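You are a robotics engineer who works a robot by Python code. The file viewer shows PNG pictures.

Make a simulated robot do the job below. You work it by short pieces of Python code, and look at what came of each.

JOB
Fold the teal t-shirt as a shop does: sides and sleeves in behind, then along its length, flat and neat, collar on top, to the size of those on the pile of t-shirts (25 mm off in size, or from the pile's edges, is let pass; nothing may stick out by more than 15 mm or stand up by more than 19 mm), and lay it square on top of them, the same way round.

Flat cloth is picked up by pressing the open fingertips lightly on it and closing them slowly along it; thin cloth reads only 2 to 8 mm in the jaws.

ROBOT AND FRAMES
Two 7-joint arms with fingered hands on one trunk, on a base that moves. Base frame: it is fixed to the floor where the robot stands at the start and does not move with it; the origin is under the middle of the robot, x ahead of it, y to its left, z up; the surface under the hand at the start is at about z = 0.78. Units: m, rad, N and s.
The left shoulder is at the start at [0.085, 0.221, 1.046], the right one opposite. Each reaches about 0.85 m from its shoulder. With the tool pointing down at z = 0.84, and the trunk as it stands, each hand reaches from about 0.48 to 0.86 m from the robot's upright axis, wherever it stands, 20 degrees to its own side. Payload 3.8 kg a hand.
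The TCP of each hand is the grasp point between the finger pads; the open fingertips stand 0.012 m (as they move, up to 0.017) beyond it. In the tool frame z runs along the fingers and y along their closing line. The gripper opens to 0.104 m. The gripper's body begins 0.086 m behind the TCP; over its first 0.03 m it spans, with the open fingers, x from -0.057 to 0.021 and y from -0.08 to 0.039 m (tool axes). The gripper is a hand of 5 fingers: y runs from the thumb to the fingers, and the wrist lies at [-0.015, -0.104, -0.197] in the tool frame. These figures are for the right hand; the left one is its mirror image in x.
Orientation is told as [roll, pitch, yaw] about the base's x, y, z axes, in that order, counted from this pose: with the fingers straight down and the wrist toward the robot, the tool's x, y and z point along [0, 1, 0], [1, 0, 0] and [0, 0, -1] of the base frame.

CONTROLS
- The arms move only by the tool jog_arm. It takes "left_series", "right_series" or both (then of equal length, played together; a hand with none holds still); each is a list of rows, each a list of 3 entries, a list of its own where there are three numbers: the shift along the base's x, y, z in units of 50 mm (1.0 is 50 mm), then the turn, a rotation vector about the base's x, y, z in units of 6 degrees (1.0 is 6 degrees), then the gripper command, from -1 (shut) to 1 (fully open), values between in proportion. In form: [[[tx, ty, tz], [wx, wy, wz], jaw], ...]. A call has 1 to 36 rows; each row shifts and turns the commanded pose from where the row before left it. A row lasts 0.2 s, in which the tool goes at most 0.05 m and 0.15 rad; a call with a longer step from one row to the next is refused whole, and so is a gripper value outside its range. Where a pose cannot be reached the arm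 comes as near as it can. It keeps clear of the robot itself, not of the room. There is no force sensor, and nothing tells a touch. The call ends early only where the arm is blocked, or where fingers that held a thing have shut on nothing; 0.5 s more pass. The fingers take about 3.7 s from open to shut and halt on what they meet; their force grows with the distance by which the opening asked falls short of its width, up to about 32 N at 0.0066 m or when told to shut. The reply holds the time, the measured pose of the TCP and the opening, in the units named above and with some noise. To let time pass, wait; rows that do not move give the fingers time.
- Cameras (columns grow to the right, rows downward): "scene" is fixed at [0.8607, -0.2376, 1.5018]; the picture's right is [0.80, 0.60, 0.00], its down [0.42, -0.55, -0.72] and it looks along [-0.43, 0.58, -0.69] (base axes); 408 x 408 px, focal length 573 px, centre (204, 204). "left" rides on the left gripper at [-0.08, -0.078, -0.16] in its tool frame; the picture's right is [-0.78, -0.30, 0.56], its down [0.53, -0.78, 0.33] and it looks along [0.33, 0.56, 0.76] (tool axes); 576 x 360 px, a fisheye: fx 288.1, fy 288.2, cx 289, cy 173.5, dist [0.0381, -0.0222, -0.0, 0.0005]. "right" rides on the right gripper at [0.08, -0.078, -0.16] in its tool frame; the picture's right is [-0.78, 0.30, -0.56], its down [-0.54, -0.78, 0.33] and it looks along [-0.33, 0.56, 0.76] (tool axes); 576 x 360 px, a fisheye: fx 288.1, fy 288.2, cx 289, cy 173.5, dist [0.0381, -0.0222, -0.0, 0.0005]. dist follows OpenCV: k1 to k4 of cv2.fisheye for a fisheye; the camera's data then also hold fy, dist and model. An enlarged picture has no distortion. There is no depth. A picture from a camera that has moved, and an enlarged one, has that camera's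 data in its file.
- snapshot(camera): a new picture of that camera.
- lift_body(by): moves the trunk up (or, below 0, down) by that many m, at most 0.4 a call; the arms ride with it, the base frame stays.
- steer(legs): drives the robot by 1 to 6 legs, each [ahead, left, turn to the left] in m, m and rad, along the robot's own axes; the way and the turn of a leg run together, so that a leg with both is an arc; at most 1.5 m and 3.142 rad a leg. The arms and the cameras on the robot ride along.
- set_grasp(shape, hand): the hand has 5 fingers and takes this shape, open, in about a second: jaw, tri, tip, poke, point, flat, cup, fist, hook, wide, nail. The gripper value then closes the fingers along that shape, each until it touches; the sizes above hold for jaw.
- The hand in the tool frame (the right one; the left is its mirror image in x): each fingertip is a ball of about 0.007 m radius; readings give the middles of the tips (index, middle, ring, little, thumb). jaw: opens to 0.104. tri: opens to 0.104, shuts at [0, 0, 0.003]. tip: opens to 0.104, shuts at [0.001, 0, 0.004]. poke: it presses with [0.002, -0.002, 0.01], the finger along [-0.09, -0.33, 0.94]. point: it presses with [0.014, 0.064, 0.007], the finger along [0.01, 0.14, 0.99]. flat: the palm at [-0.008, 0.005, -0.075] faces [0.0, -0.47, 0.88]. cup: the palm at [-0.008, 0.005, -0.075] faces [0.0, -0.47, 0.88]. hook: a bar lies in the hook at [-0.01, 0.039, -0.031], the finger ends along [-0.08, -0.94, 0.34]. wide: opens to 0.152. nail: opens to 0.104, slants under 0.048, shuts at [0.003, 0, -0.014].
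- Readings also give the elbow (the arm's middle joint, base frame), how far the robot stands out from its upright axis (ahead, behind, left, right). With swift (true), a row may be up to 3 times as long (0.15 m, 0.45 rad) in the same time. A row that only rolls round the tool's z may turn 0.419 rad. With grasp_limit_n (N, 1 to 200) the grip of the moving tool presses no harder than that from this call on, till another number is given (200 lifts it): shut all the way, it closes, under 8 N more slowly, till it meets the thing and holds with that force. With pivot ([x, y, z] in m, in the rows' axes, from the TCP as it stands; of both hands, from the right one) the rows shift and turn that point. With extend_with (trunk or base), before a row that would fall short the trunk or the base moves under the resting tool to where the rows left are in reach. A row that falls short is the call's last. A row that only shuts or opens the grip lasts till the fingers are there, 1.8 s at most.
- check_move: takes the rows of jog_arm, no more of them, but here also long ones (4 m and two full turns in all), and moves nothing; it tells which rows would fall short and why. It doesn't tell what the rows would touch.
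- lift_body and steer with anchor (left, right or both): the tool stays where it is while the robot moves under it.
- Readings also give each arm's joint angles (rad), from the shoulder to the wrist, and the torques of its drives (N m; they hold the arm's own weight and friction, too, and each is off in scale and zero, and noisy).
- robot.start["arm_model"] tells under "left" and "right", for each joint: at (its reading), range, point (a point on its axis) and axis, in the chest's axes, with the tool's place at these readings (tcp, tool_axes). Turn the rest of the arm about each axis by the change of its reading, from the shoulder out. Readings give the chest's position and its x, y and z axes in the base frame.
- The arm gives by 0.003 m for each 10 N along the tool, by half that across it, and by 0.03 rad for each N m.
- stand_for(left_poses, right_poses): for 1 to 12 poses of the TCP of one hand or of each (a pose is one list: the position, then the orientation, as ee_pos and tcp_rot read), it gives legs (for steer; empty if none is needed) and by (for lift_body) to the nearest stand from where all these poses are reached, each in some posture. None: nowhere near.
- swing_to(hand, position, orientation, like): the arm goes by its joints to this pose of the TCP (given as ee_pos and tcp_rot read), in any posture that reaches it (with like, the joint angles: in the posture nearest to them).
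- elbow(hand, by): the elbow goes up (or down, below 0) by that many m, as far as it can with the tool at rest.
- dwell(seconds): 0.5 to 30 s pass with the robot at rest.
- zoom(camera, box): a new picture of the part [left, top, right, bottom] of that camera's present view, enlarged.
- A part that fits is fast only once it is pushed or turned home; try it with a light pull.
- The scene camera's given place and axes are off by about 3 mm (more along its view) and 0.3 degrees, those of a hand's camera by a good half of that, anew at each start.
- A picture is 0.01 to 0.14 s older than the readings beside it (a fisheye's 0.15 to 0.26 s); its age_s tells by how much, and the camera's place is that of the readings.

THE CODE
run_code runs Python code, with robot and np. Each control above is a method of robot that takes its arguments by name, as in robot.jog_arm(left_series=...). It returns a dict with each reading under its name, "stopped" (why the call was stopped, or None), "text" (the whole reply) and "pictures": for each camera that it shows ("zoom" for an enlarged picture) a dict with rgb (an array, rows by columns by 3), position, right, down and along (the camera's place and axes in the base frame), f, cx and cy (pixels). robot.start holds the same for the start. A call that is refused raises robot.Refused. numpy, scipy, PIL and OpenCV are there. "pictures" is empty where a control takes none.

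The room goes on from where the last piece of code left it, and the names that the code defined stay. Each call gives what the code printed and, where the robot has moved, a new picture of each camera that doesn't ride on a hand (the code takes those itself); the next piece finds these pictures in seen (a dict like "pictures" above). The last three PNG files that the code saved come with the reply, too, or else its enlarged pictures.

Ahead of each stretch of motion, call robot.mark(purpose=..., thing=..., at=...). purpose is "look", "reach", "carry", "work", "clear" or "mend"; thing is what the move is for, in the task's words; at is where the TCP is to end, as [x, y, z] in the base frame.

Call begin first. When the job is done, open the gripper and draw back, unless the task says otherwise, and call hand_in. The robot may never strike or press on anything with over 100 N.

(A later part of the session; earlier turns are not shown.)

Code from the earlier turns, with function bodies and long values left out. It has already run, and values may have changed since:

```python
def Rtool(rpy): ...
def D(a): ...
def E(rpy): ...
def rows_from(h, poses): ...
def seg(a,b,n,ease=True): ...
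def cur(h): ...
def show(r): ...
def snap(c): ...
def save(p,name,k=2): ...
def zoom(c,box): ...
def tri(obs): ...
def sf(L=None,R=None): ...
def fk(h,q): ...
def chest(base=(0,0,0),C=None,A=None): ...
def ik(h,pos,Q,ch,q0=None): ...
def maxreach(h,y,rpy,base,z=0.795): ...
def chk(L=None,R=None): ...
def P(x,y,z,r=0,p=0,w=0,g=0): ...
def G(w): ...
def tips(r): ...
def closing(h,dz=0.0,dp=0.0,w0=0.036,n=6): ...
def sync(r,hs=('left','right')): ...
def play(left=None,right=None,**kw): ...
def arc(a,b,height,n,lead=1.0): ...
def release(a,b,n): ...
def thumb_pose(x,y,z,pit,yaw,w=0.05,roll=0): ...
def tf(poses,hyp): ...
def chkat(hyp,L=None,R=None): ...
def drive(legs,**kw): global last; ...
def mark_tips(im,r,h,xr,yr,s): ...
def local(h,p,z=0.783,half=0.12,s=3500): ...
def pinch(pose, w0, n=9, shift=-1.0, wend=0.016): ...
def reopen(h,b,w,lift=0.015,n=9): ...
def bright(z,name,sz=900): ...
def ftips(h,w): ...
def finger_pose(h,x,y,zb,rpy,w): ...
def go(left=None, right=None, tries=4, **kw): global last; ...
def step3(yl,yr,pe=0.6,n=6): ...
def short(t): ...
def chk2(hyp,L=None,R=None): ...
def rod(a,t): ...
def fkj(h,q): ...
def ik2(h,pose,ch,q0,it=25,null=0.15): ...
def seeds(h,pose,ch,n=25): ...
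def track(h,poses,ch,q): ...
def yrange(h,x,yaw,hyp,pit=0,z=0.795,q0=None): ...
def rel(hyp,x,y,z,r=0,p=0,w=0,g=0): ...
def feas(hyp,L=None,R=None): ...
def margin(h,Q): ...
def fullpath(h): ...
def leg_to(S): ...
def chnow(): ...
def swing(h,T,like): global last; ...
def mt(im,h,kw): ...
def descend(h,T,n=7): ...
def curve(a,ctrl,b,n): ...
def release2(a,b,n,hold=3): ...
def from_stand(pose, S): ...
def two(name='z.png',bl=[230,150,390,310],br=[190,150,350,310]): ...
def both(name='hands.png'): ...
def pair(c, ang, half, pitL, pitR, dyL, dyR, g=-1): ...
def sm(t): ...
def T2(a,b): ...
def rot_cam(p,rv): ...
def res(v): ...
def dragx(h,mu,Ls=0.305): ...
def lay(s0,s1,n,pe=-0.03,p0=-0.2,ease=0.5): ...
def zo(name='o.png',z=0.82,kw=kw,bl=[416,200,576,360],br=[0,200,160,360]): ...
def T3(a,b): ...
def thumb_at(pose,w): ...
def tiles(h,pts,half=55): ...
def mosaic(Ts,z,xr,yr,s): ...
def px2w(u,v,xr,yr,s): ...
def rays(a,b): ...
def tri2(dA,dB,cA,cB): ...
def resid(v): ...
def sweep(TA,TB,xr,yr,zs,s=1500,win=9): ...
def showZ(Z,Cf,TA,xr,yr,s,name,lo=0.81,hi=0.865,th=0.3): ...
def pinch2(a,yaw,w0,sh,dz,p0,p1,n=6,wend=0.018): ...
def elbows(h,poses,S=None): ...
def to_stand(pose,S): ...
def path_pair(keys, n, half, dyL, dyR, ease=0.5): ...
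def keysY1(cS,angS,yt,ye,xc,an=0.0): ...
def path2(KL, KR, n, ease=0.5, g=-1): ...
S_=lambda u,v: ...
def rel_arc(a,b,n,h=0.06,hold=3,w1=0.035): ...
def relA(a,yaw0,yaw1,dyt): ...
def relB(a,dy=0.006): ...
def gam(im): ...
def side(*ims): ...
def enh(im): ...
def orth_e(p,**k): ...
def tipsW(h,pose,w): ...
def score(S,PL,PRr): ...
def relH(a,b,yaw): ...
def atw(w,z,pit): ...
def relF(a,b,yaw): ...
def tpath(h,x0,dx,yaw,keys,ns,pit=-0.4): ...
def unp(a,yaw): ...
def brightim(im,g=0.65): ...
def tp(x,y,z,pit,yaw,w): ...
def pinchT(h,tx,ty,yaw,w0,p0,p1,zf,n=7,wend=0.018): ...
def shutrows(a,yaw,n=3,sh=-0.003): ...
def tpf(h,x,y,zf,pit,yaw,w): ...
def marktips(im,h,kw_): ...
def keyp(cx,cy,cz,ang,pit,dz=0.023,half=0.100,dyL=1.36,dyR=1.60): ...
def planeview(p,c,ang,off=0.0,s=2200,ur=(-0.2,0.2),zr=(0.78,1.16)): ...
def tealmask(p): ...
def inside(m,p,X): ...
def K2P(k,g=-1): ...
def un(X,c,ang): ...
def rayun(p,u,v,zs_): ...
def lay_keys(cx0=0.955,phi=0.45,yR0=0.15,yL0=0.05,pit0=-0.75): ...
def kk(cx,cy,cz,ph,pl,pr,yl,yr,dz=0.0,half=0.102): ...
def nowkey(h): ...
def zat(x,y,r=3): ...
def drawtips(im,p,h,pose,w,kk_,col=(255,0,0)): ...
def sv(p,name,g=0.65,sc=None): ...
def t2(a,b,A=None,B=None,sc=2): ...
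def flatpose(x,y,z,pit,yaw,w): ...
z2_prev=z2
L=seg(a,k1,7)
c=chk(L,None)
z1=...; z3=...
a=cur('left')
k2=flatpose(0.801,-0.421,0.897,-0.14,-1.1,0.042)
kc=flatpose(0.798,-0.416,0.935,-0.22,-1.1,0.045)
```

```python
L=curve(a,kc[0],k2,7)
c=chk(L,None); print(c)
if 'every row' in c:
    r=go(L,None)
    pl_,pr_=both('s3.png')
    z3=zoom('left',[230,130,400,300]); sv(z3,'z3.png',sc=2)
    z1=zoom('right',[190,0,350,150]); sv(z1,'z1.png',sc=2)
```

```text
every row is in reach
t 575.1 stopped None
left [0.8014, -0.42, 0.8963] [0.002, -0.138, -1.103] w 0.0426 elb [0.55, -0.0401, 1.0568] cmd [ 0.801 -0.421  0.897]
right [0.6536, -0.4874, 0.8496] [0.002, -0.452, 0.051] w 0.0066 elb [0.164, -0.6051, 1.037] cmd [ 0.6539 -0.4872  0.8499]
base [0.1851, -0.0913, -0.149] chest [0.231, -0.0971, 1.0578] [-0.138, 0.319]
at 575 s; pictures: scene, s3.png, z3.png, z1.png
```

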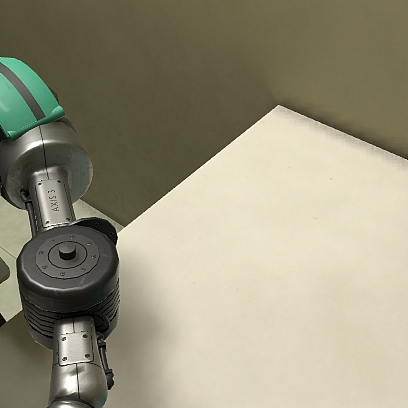

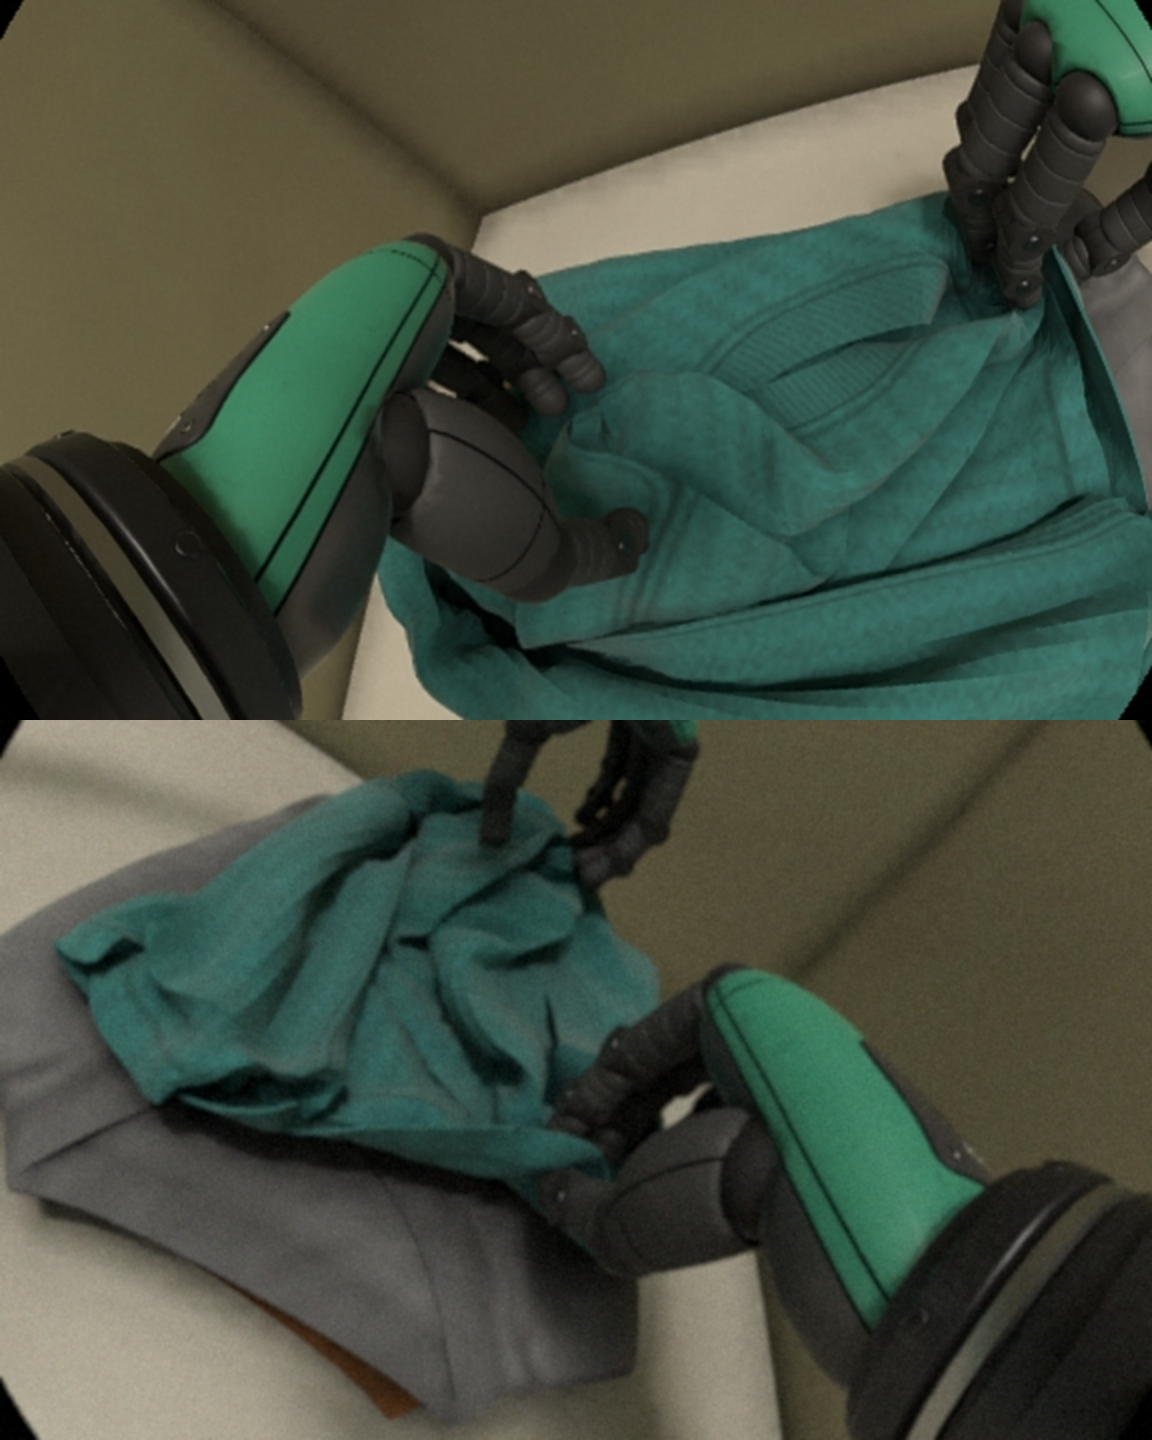

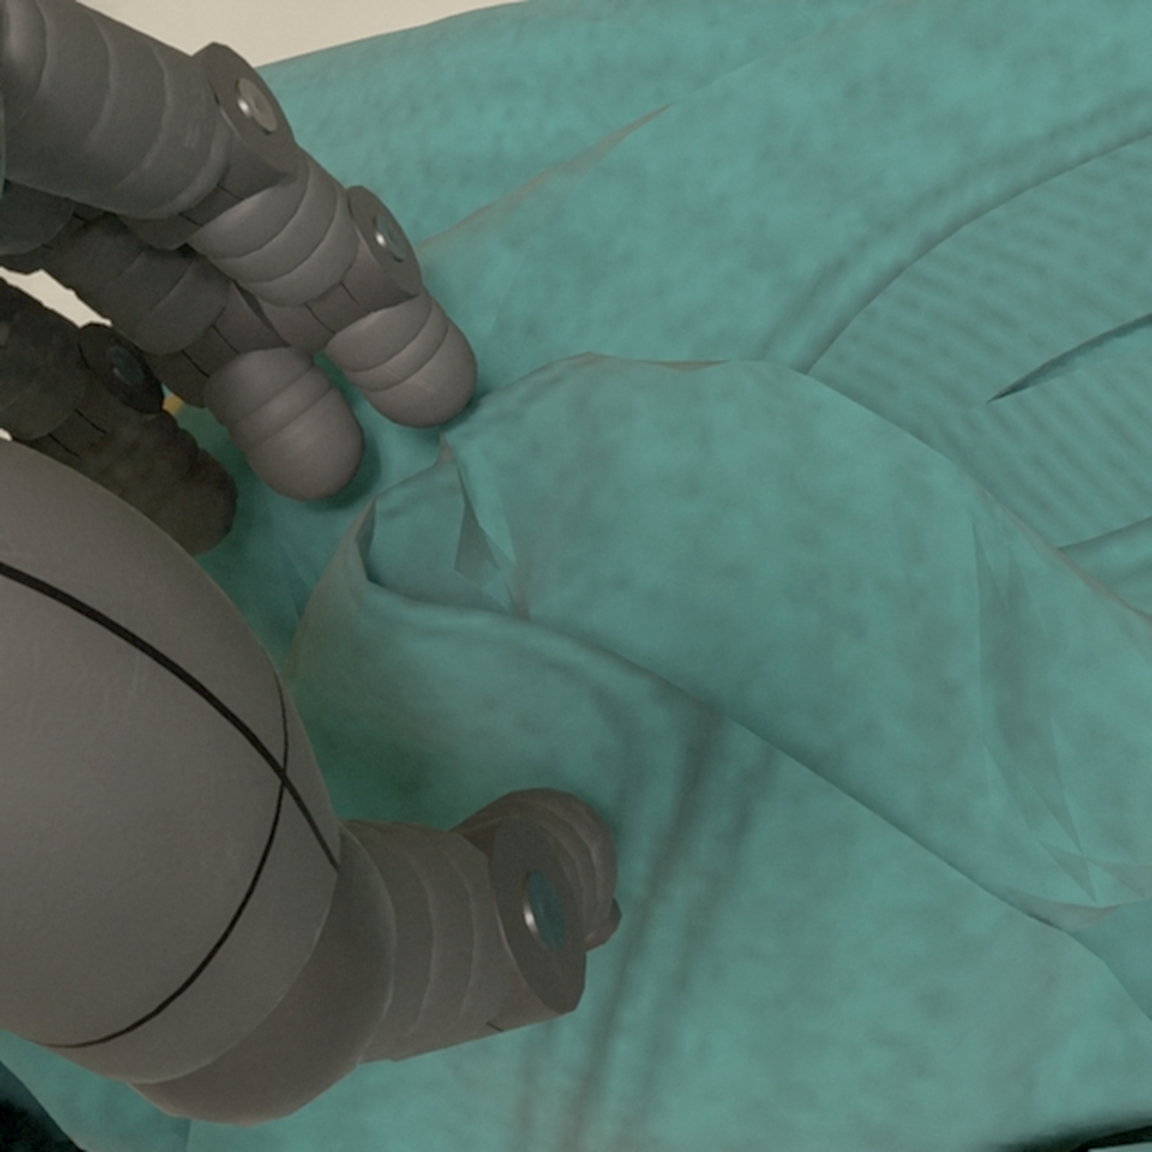

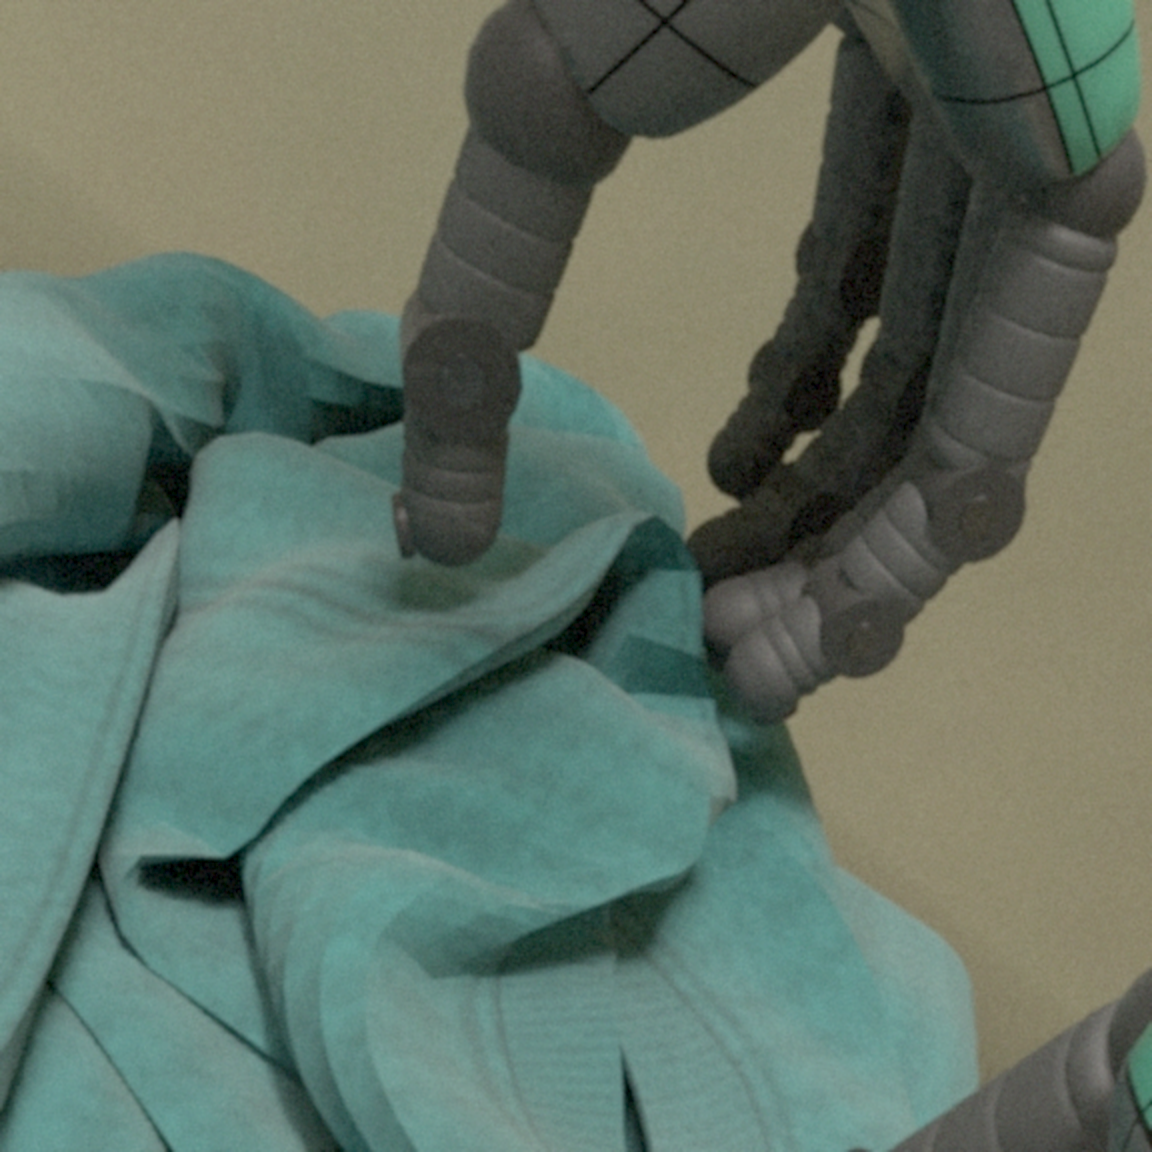

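```python
for nm,a,b in [('tip',(650,515),(370,530)),('edge',(590,590),(530,625)),('seam',(510,640),(720,715)),('chest1',(700,575),(445,440)),('chest2',(735,780),(590,355)),('thumb',(455,520),(555,855)),('index',(765,680),(420,368))]:
    print(nm,t2(a,b,z1,z3))
```

```text
tip (array([ 0.7976, -0.4222,  0.91  ]), [0.0018, 0.0018])
edge (array([ 0.7866, -0.4189,  0.8969]), [0.001, 0.001])
seam (array([ 0.7693, -0.413 ,  0.8879]), [0.002, 0.002])
chest1 (array([ 0.7907, -0.4324,  0.9092]), [0.0012, 0.0012])
chest2 (array([ 0.7891, -0.4537,  0.8882]), [0.001, 0.001])
thumb (array([ 0.7833, -0.3975,  0.8928]), [0.0015, 0.0015])
index (array([ 0.8043, -0.4492,  0.8998]), [0.0012, 0.0012])
at 575 s; pictures: none, as the robot has not moved
```

```python
a=cur('left')
k1=flatpose(0.804,-0.422,0.8915,-0.25,-1.1,0.036)
k2=flatpose(0.804,-0.423,0.891,-0.25,-1.1,0.018)
k3=(k2[0],k2[1],-1)
L=seg(a,k1,2)+seg(k1,k2,3,ease=False)+[k3,k3]
c=chk(L,None); print(c)
if 'every row' in c:
    r=go(L,None)
    pl_,pr_=both('s3.png')
    z3=zoom('left',[230,130,400,300]); sv(z3,'z3.png',sc=2)
    z1=zoom('right',[190,0,350,150]); sv(z1,'z1.png',sc=2)
```

```text
every row is in reach
t 577.5 stopped None
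left [0.8042, -0.4214, 0.8905] [0.0, -0.251, -1.101] w 0.0104 elb [0.5689, -0.0049, 1.0439] cmd [ 0.804 -0.423  0.891]
right [0.6537, -0.4872, 0.8496] [0.002, -0.452, 0.051] w 0.0066 elb [0.164, -0.6051, 1.037] cmd [ 0.6539 -0.4872  0.8499]
base [0.1851, -0.0913, -0.149] chest [0.2311, -0.0969, 1.0578] [-0.138, 0.319]
at 578 s; pictures: scene, s3.png, z3.png, z1.png
```

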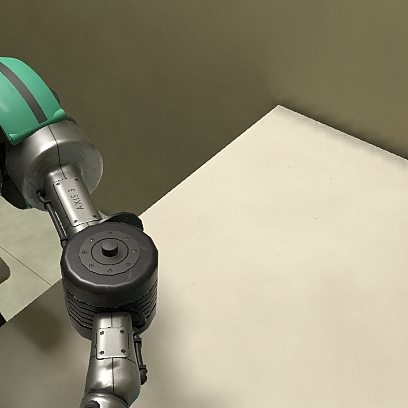

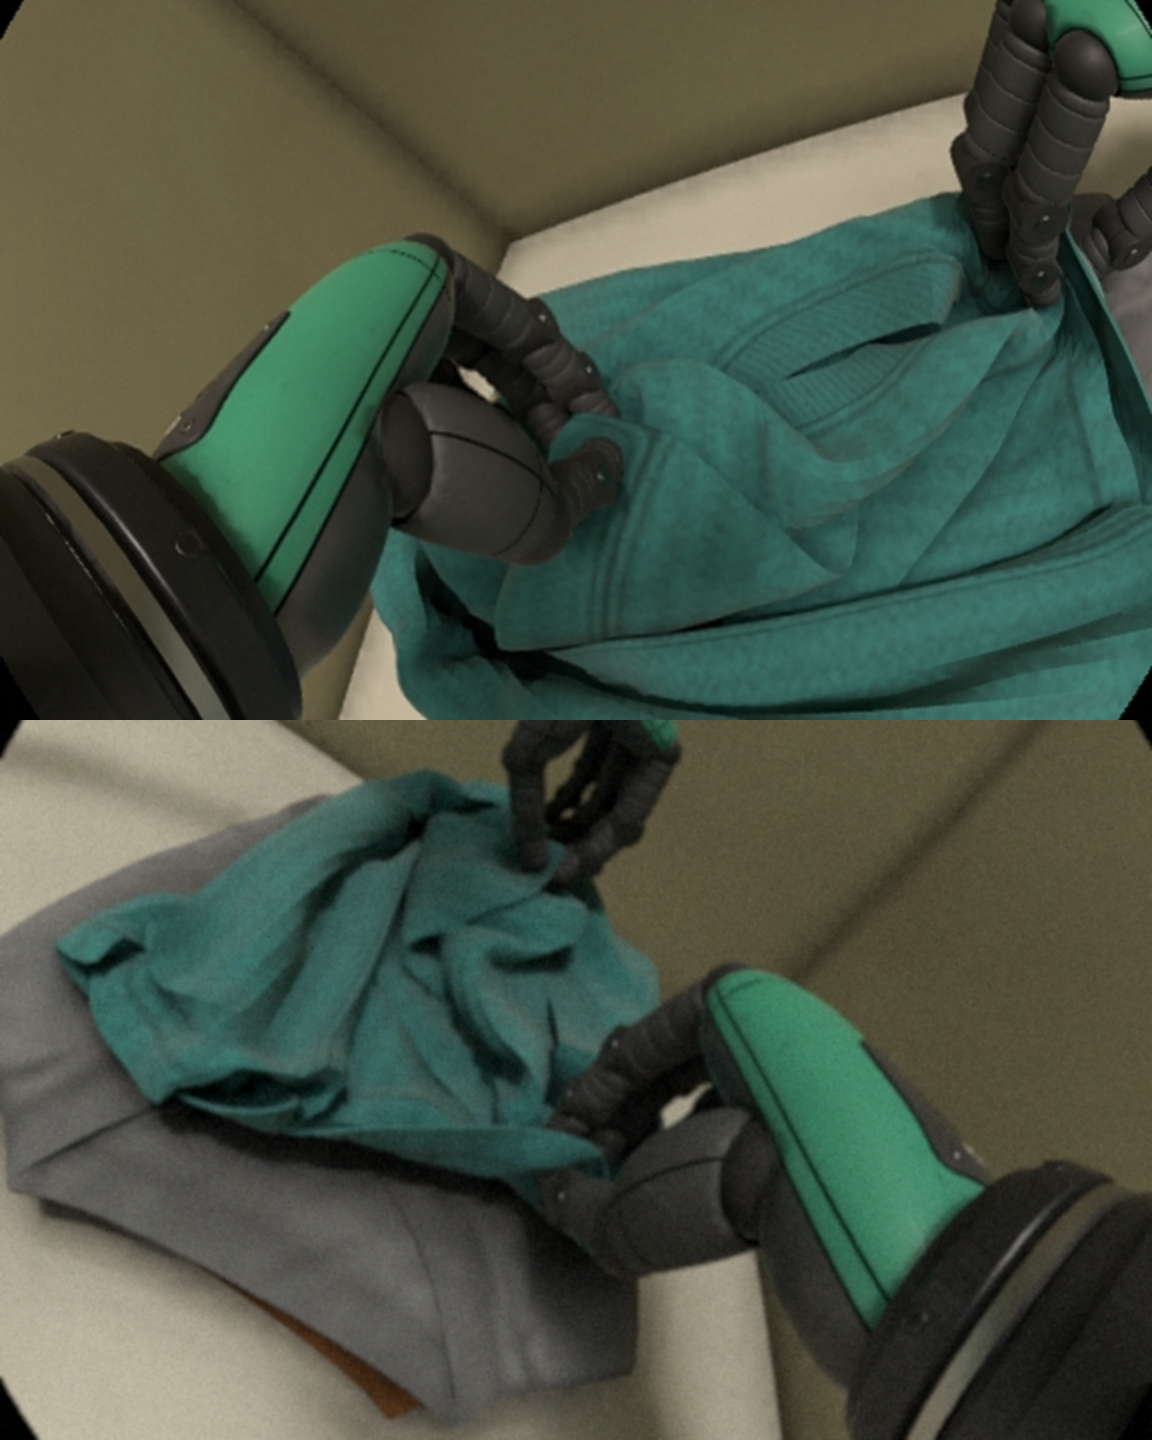

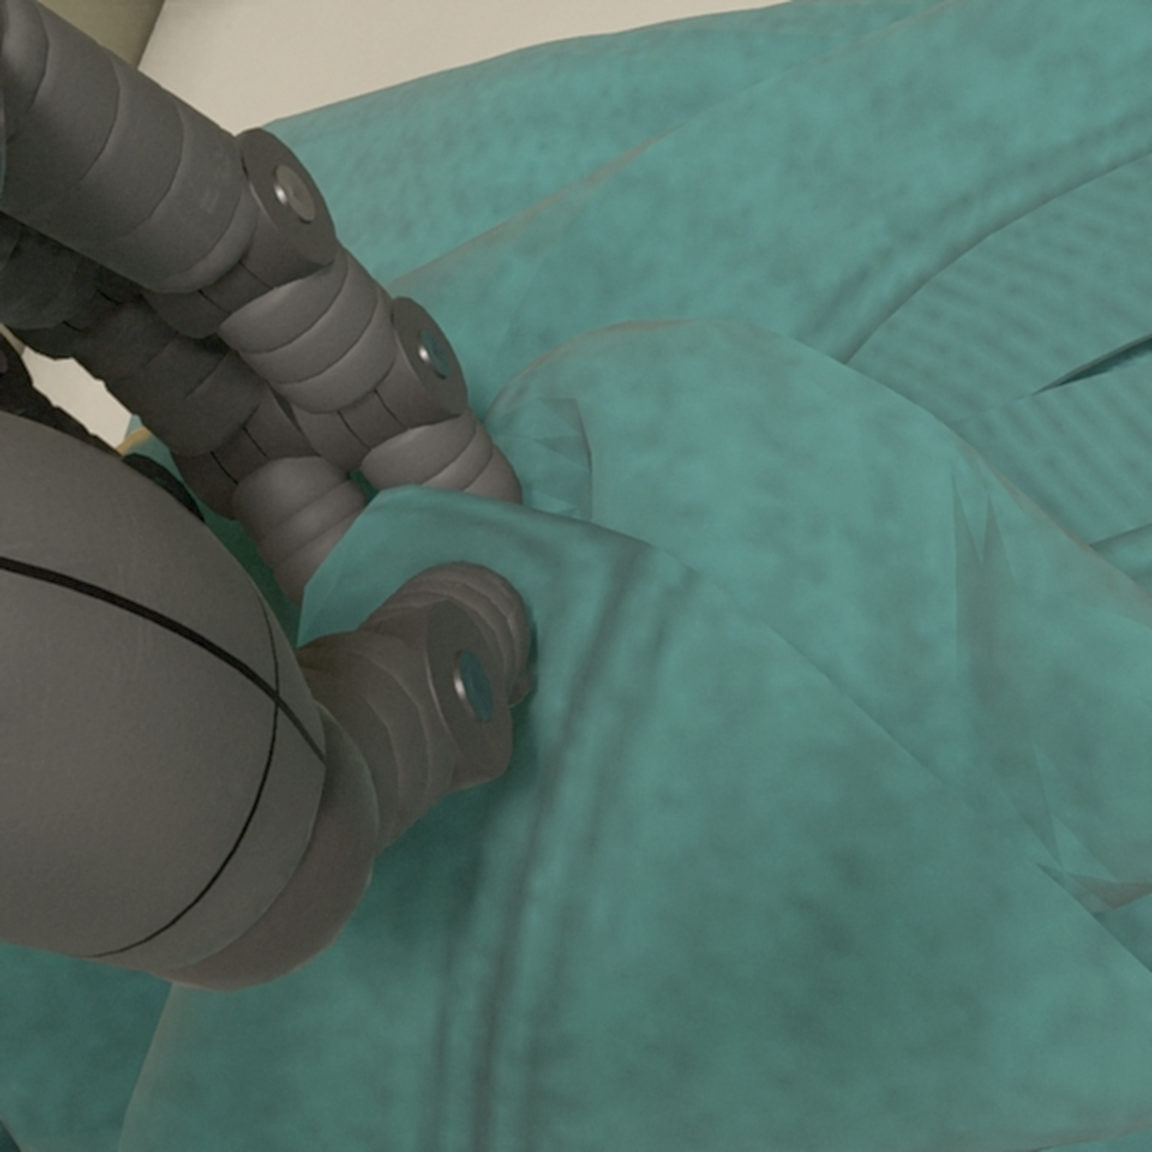

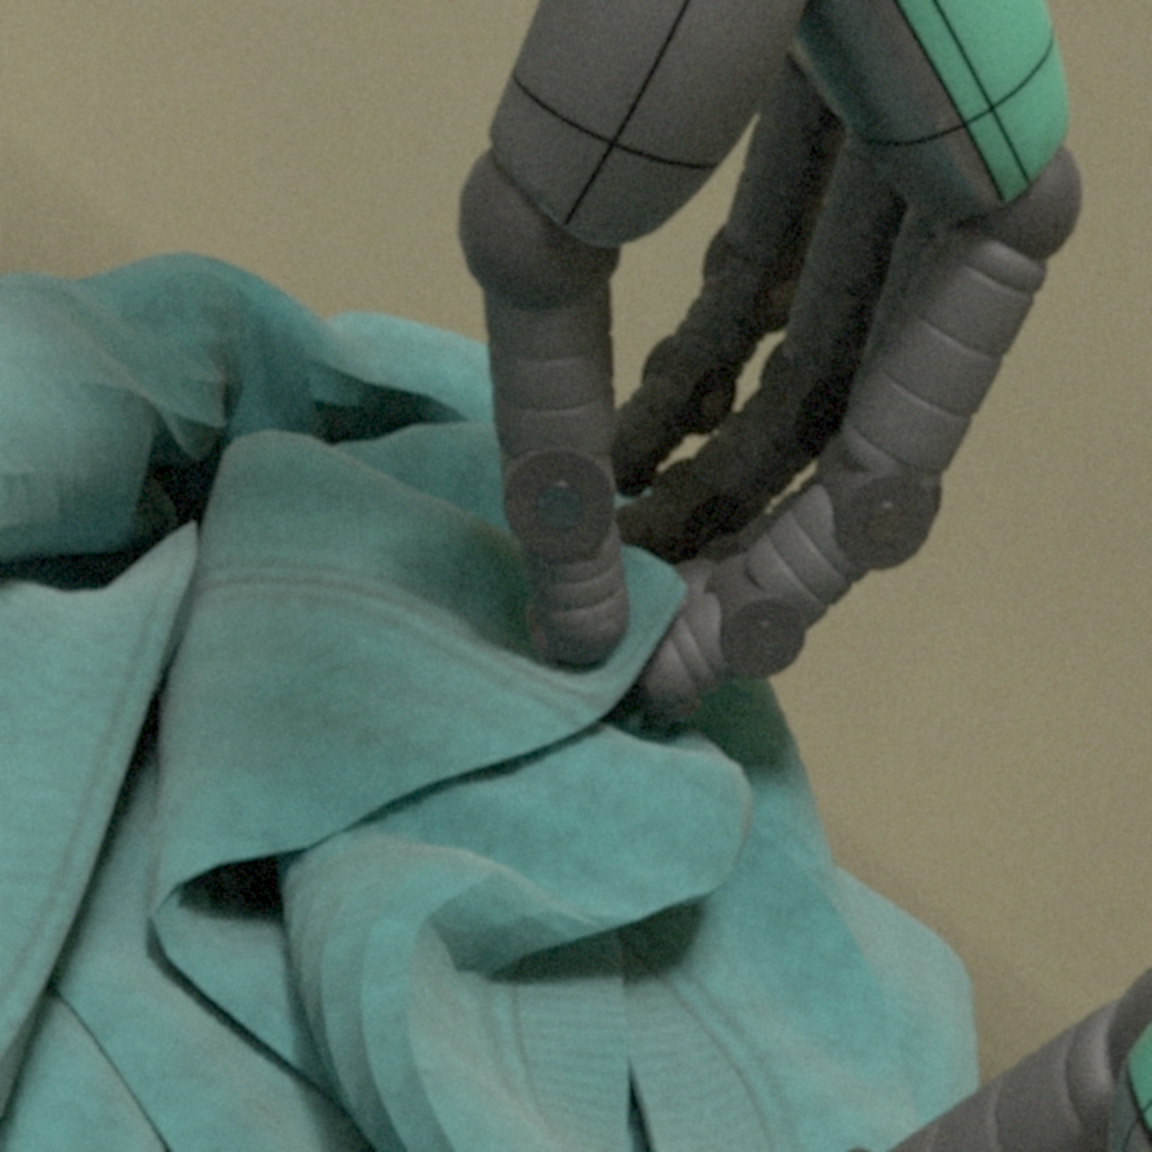

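```python
a=cur('left'); a=(a[0],a[1],-1)
k1=P(0.715,-0.328,0.925,0,-0.35,-0.7,-1)
L=curve(a,[0.785,-0.385,0.935],k1,12)
c=chk(L,None); print(c)
if 'every row' in c:
    robot.mark(purpose='mend',thing="teal t-shirt: bring the near shoulder corner to its place",at=[0.627,-0.283,0.85])
    r=go(L,None)
    pl_,pr_=both('s4.png')
    z1=zoom('right',[60,0,340,230]); sv(z1,'z1.png',sc=2)
```

```text
every row is in reach
t 580.4 stopped None
left [0.715, -0.3266, 0.9246] [-0.002, -0.349, -0.703] w 0.0042 elb [0.591, 0.1212, 1.0971] cmd [ 0.715 -0.328  0.925]
right [0.6536, -0.4872, 0.8496] [0.002, -0.452, 0.051] w 0.0066 elb [0.164, -0.6049, 1.0378] cmd [ 0.6539 -0.4872  0.8499]
base [0.1851, -0.0913, -0.149] chest [0.2307, -0.0971, 1.0582] [-0.138, 0.319]
at 581 s; pictures: scene, s4.png, z1.png
```

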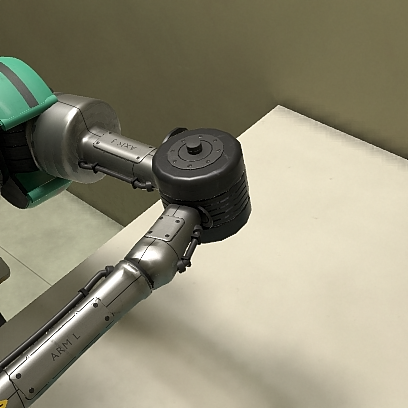

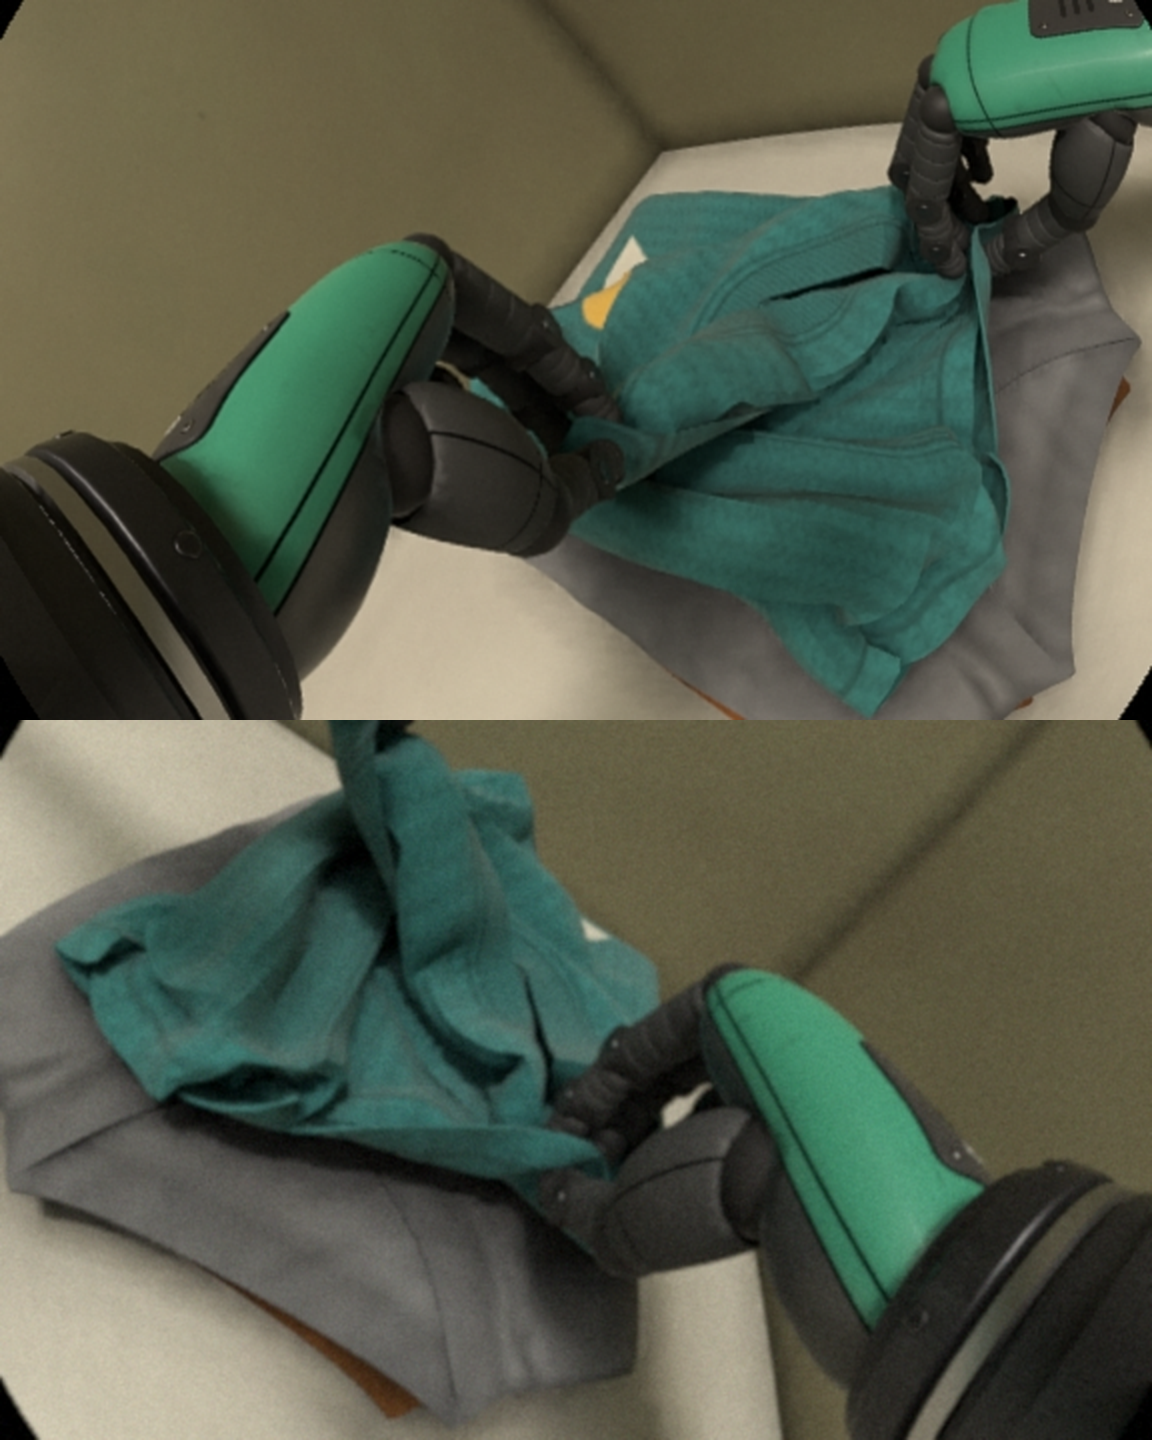

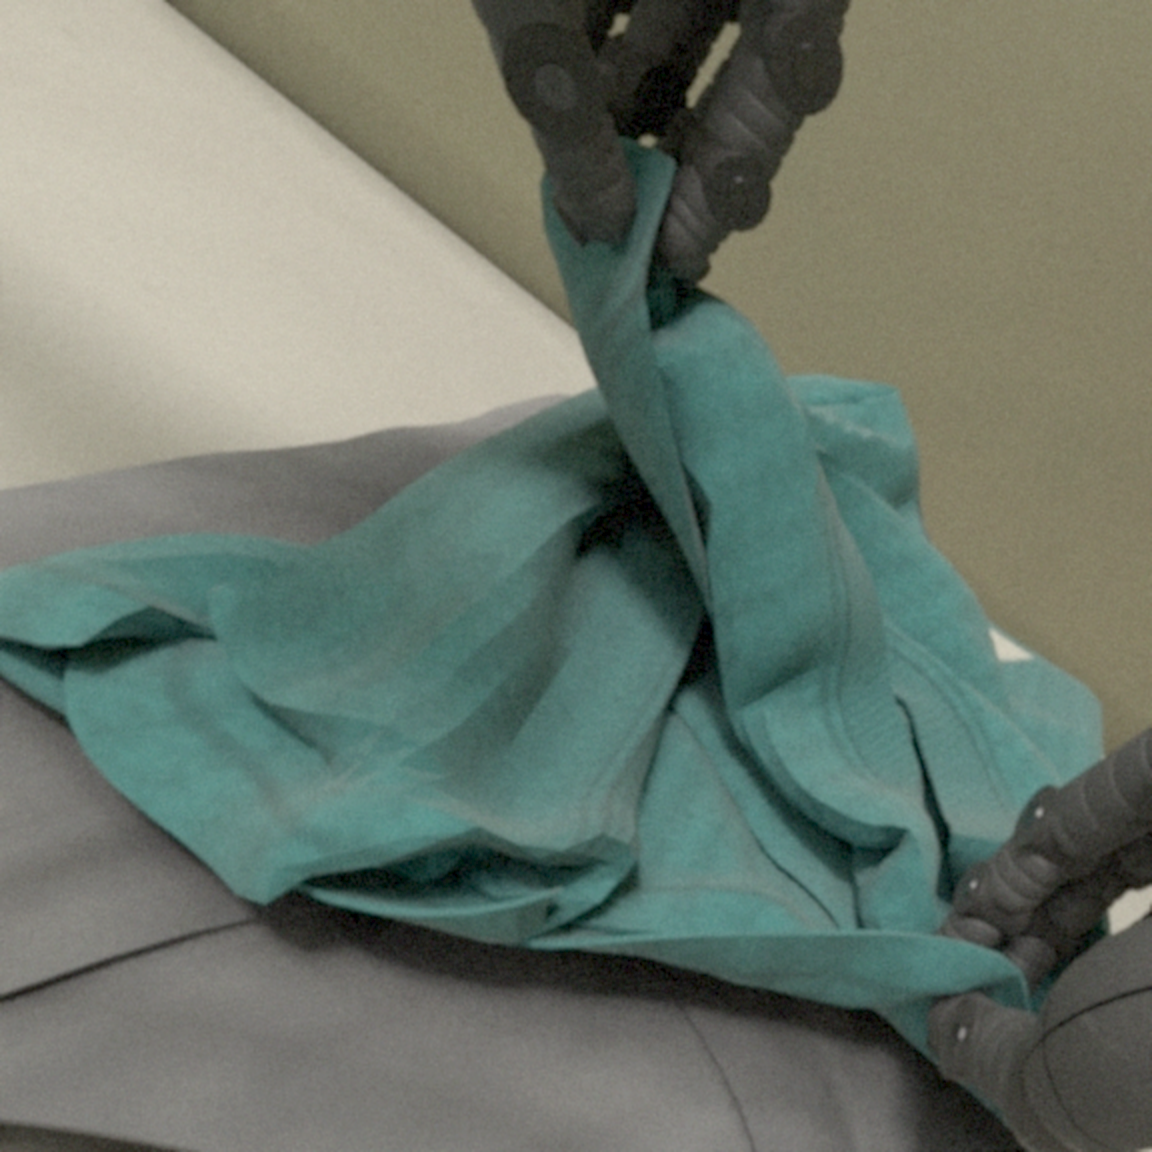

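```python
a=cur('left'); a=(a[0],a[1],-1)
k1=P(0.635,-0.284,0.885,0,-0.42,-0.32,-1)
L=curve(a,[0.675,-0.295,0.915],k1,11)
c=chk(L,None); print(c)
if 'every row' in c:
    r=go(L,None)
    pl_,pr_=both('s4.png')
    z1=zoom('right',[20,0,340,280]); sv(z1,'z1.png',sc=2)
```

```text
every row is in reach
t 583.6 stopped None
left [0.6353, -0.2824, 0.8839] [0.002, -0.415, -0.325] w 0.0042 elb [0.5917, 0.0881, 1.086] cmd [ 0.635 -0.284  0.885]
right [0.6537, -0.4872, 0.8496] [0.002, -0.452, 0.051] w 0.0064 elb [0.1641, -0.605, 1.036] cmd [ 0.6539 -0.4872  0.8499]
base [0.1851, -0.0913, -0.149] chest [0.2315, -0.0971, 1.0571] [-0.138, 0.319]
at 584 s; pictures: scene, s4.png, z1.png
```

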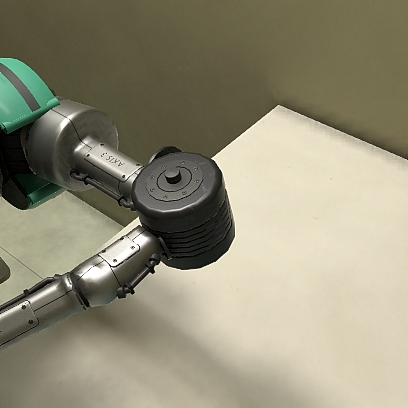

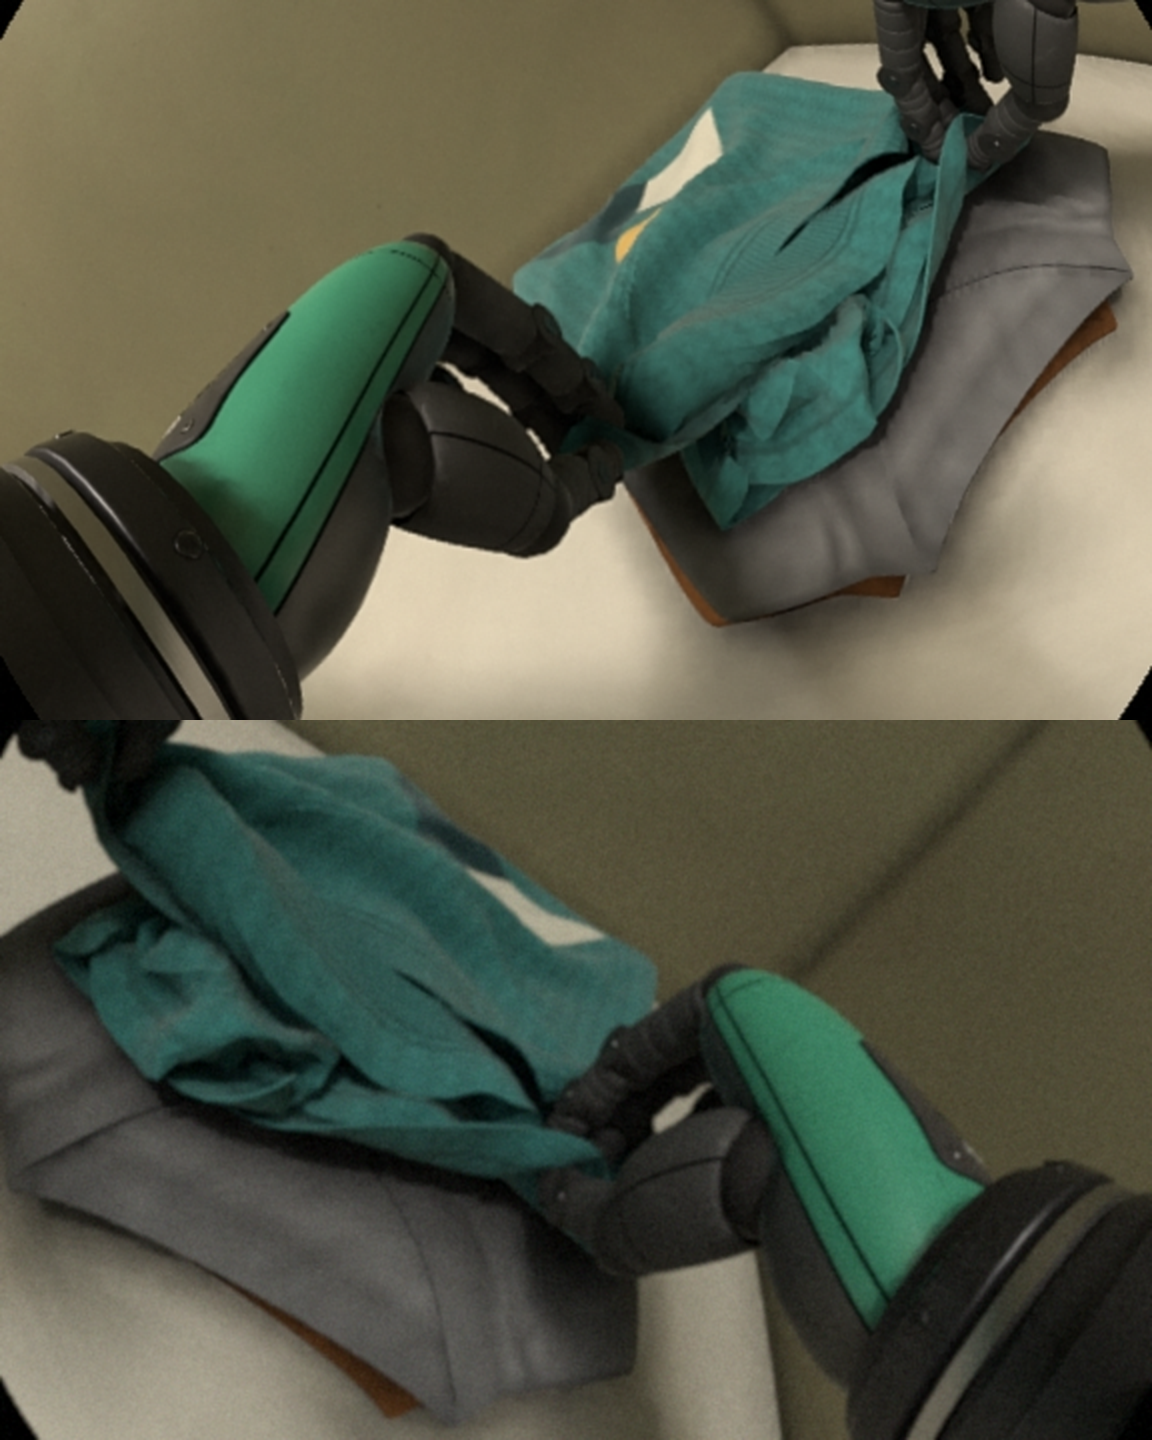

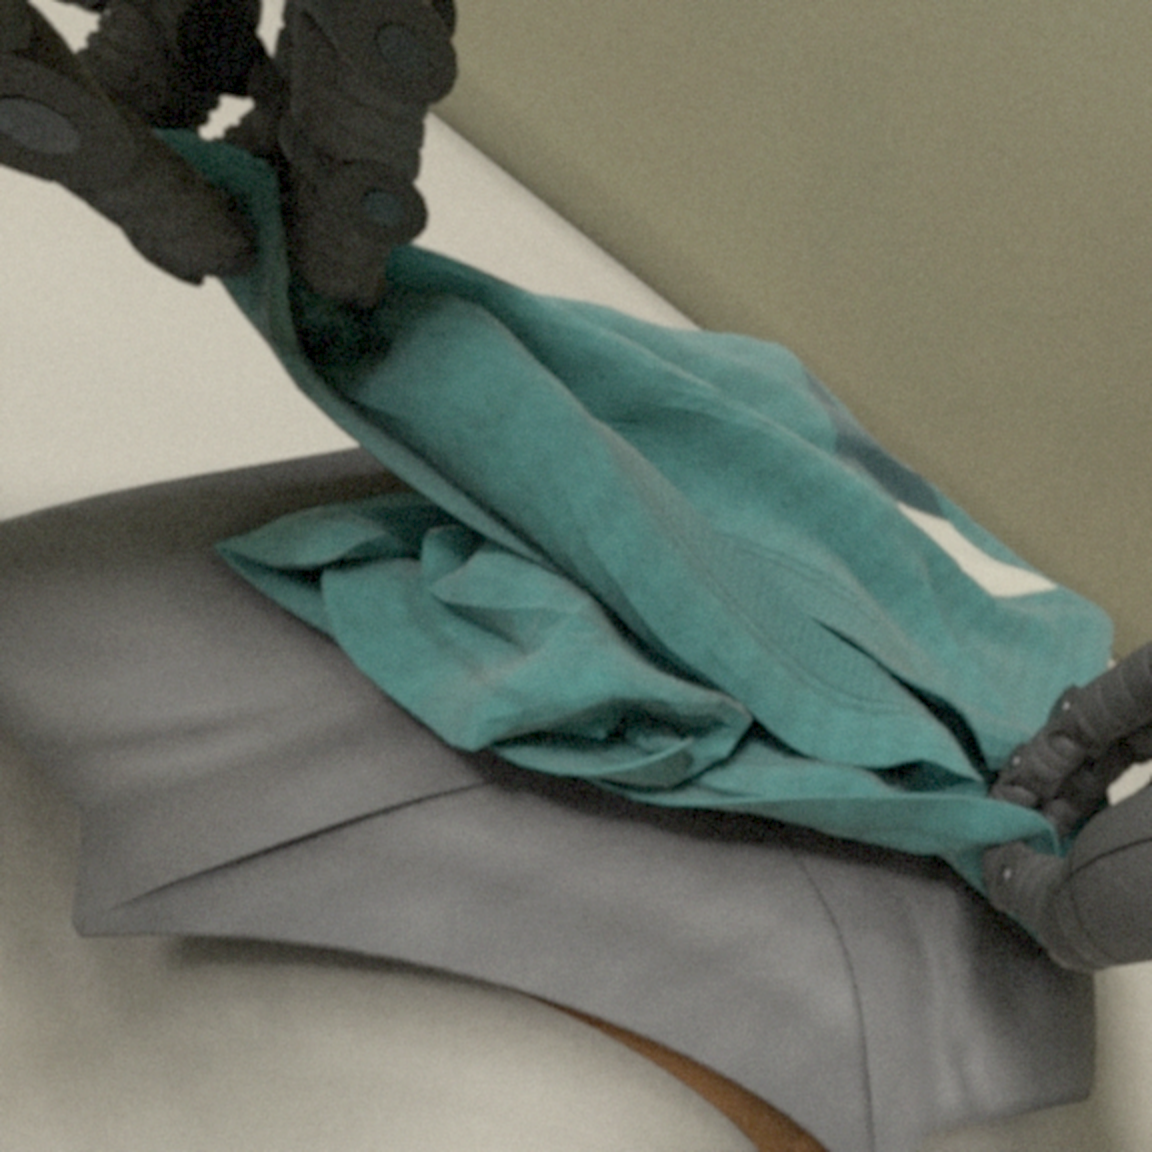

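```python
z1=zoom('right',[60,0,360,260]); sv(z1,'z1.png',sc=2)
z3=zoom('left',[250,20,510,280]); sv(z3,'z3.png',sc=2)
print(z1['position'],z3['position'])
```

```text
[ 0.5096 -0.4152  0.961 ] [ 0.4804 -0.3157  0.9977]
at 584 s; pictures: z1.png, z3.png
```

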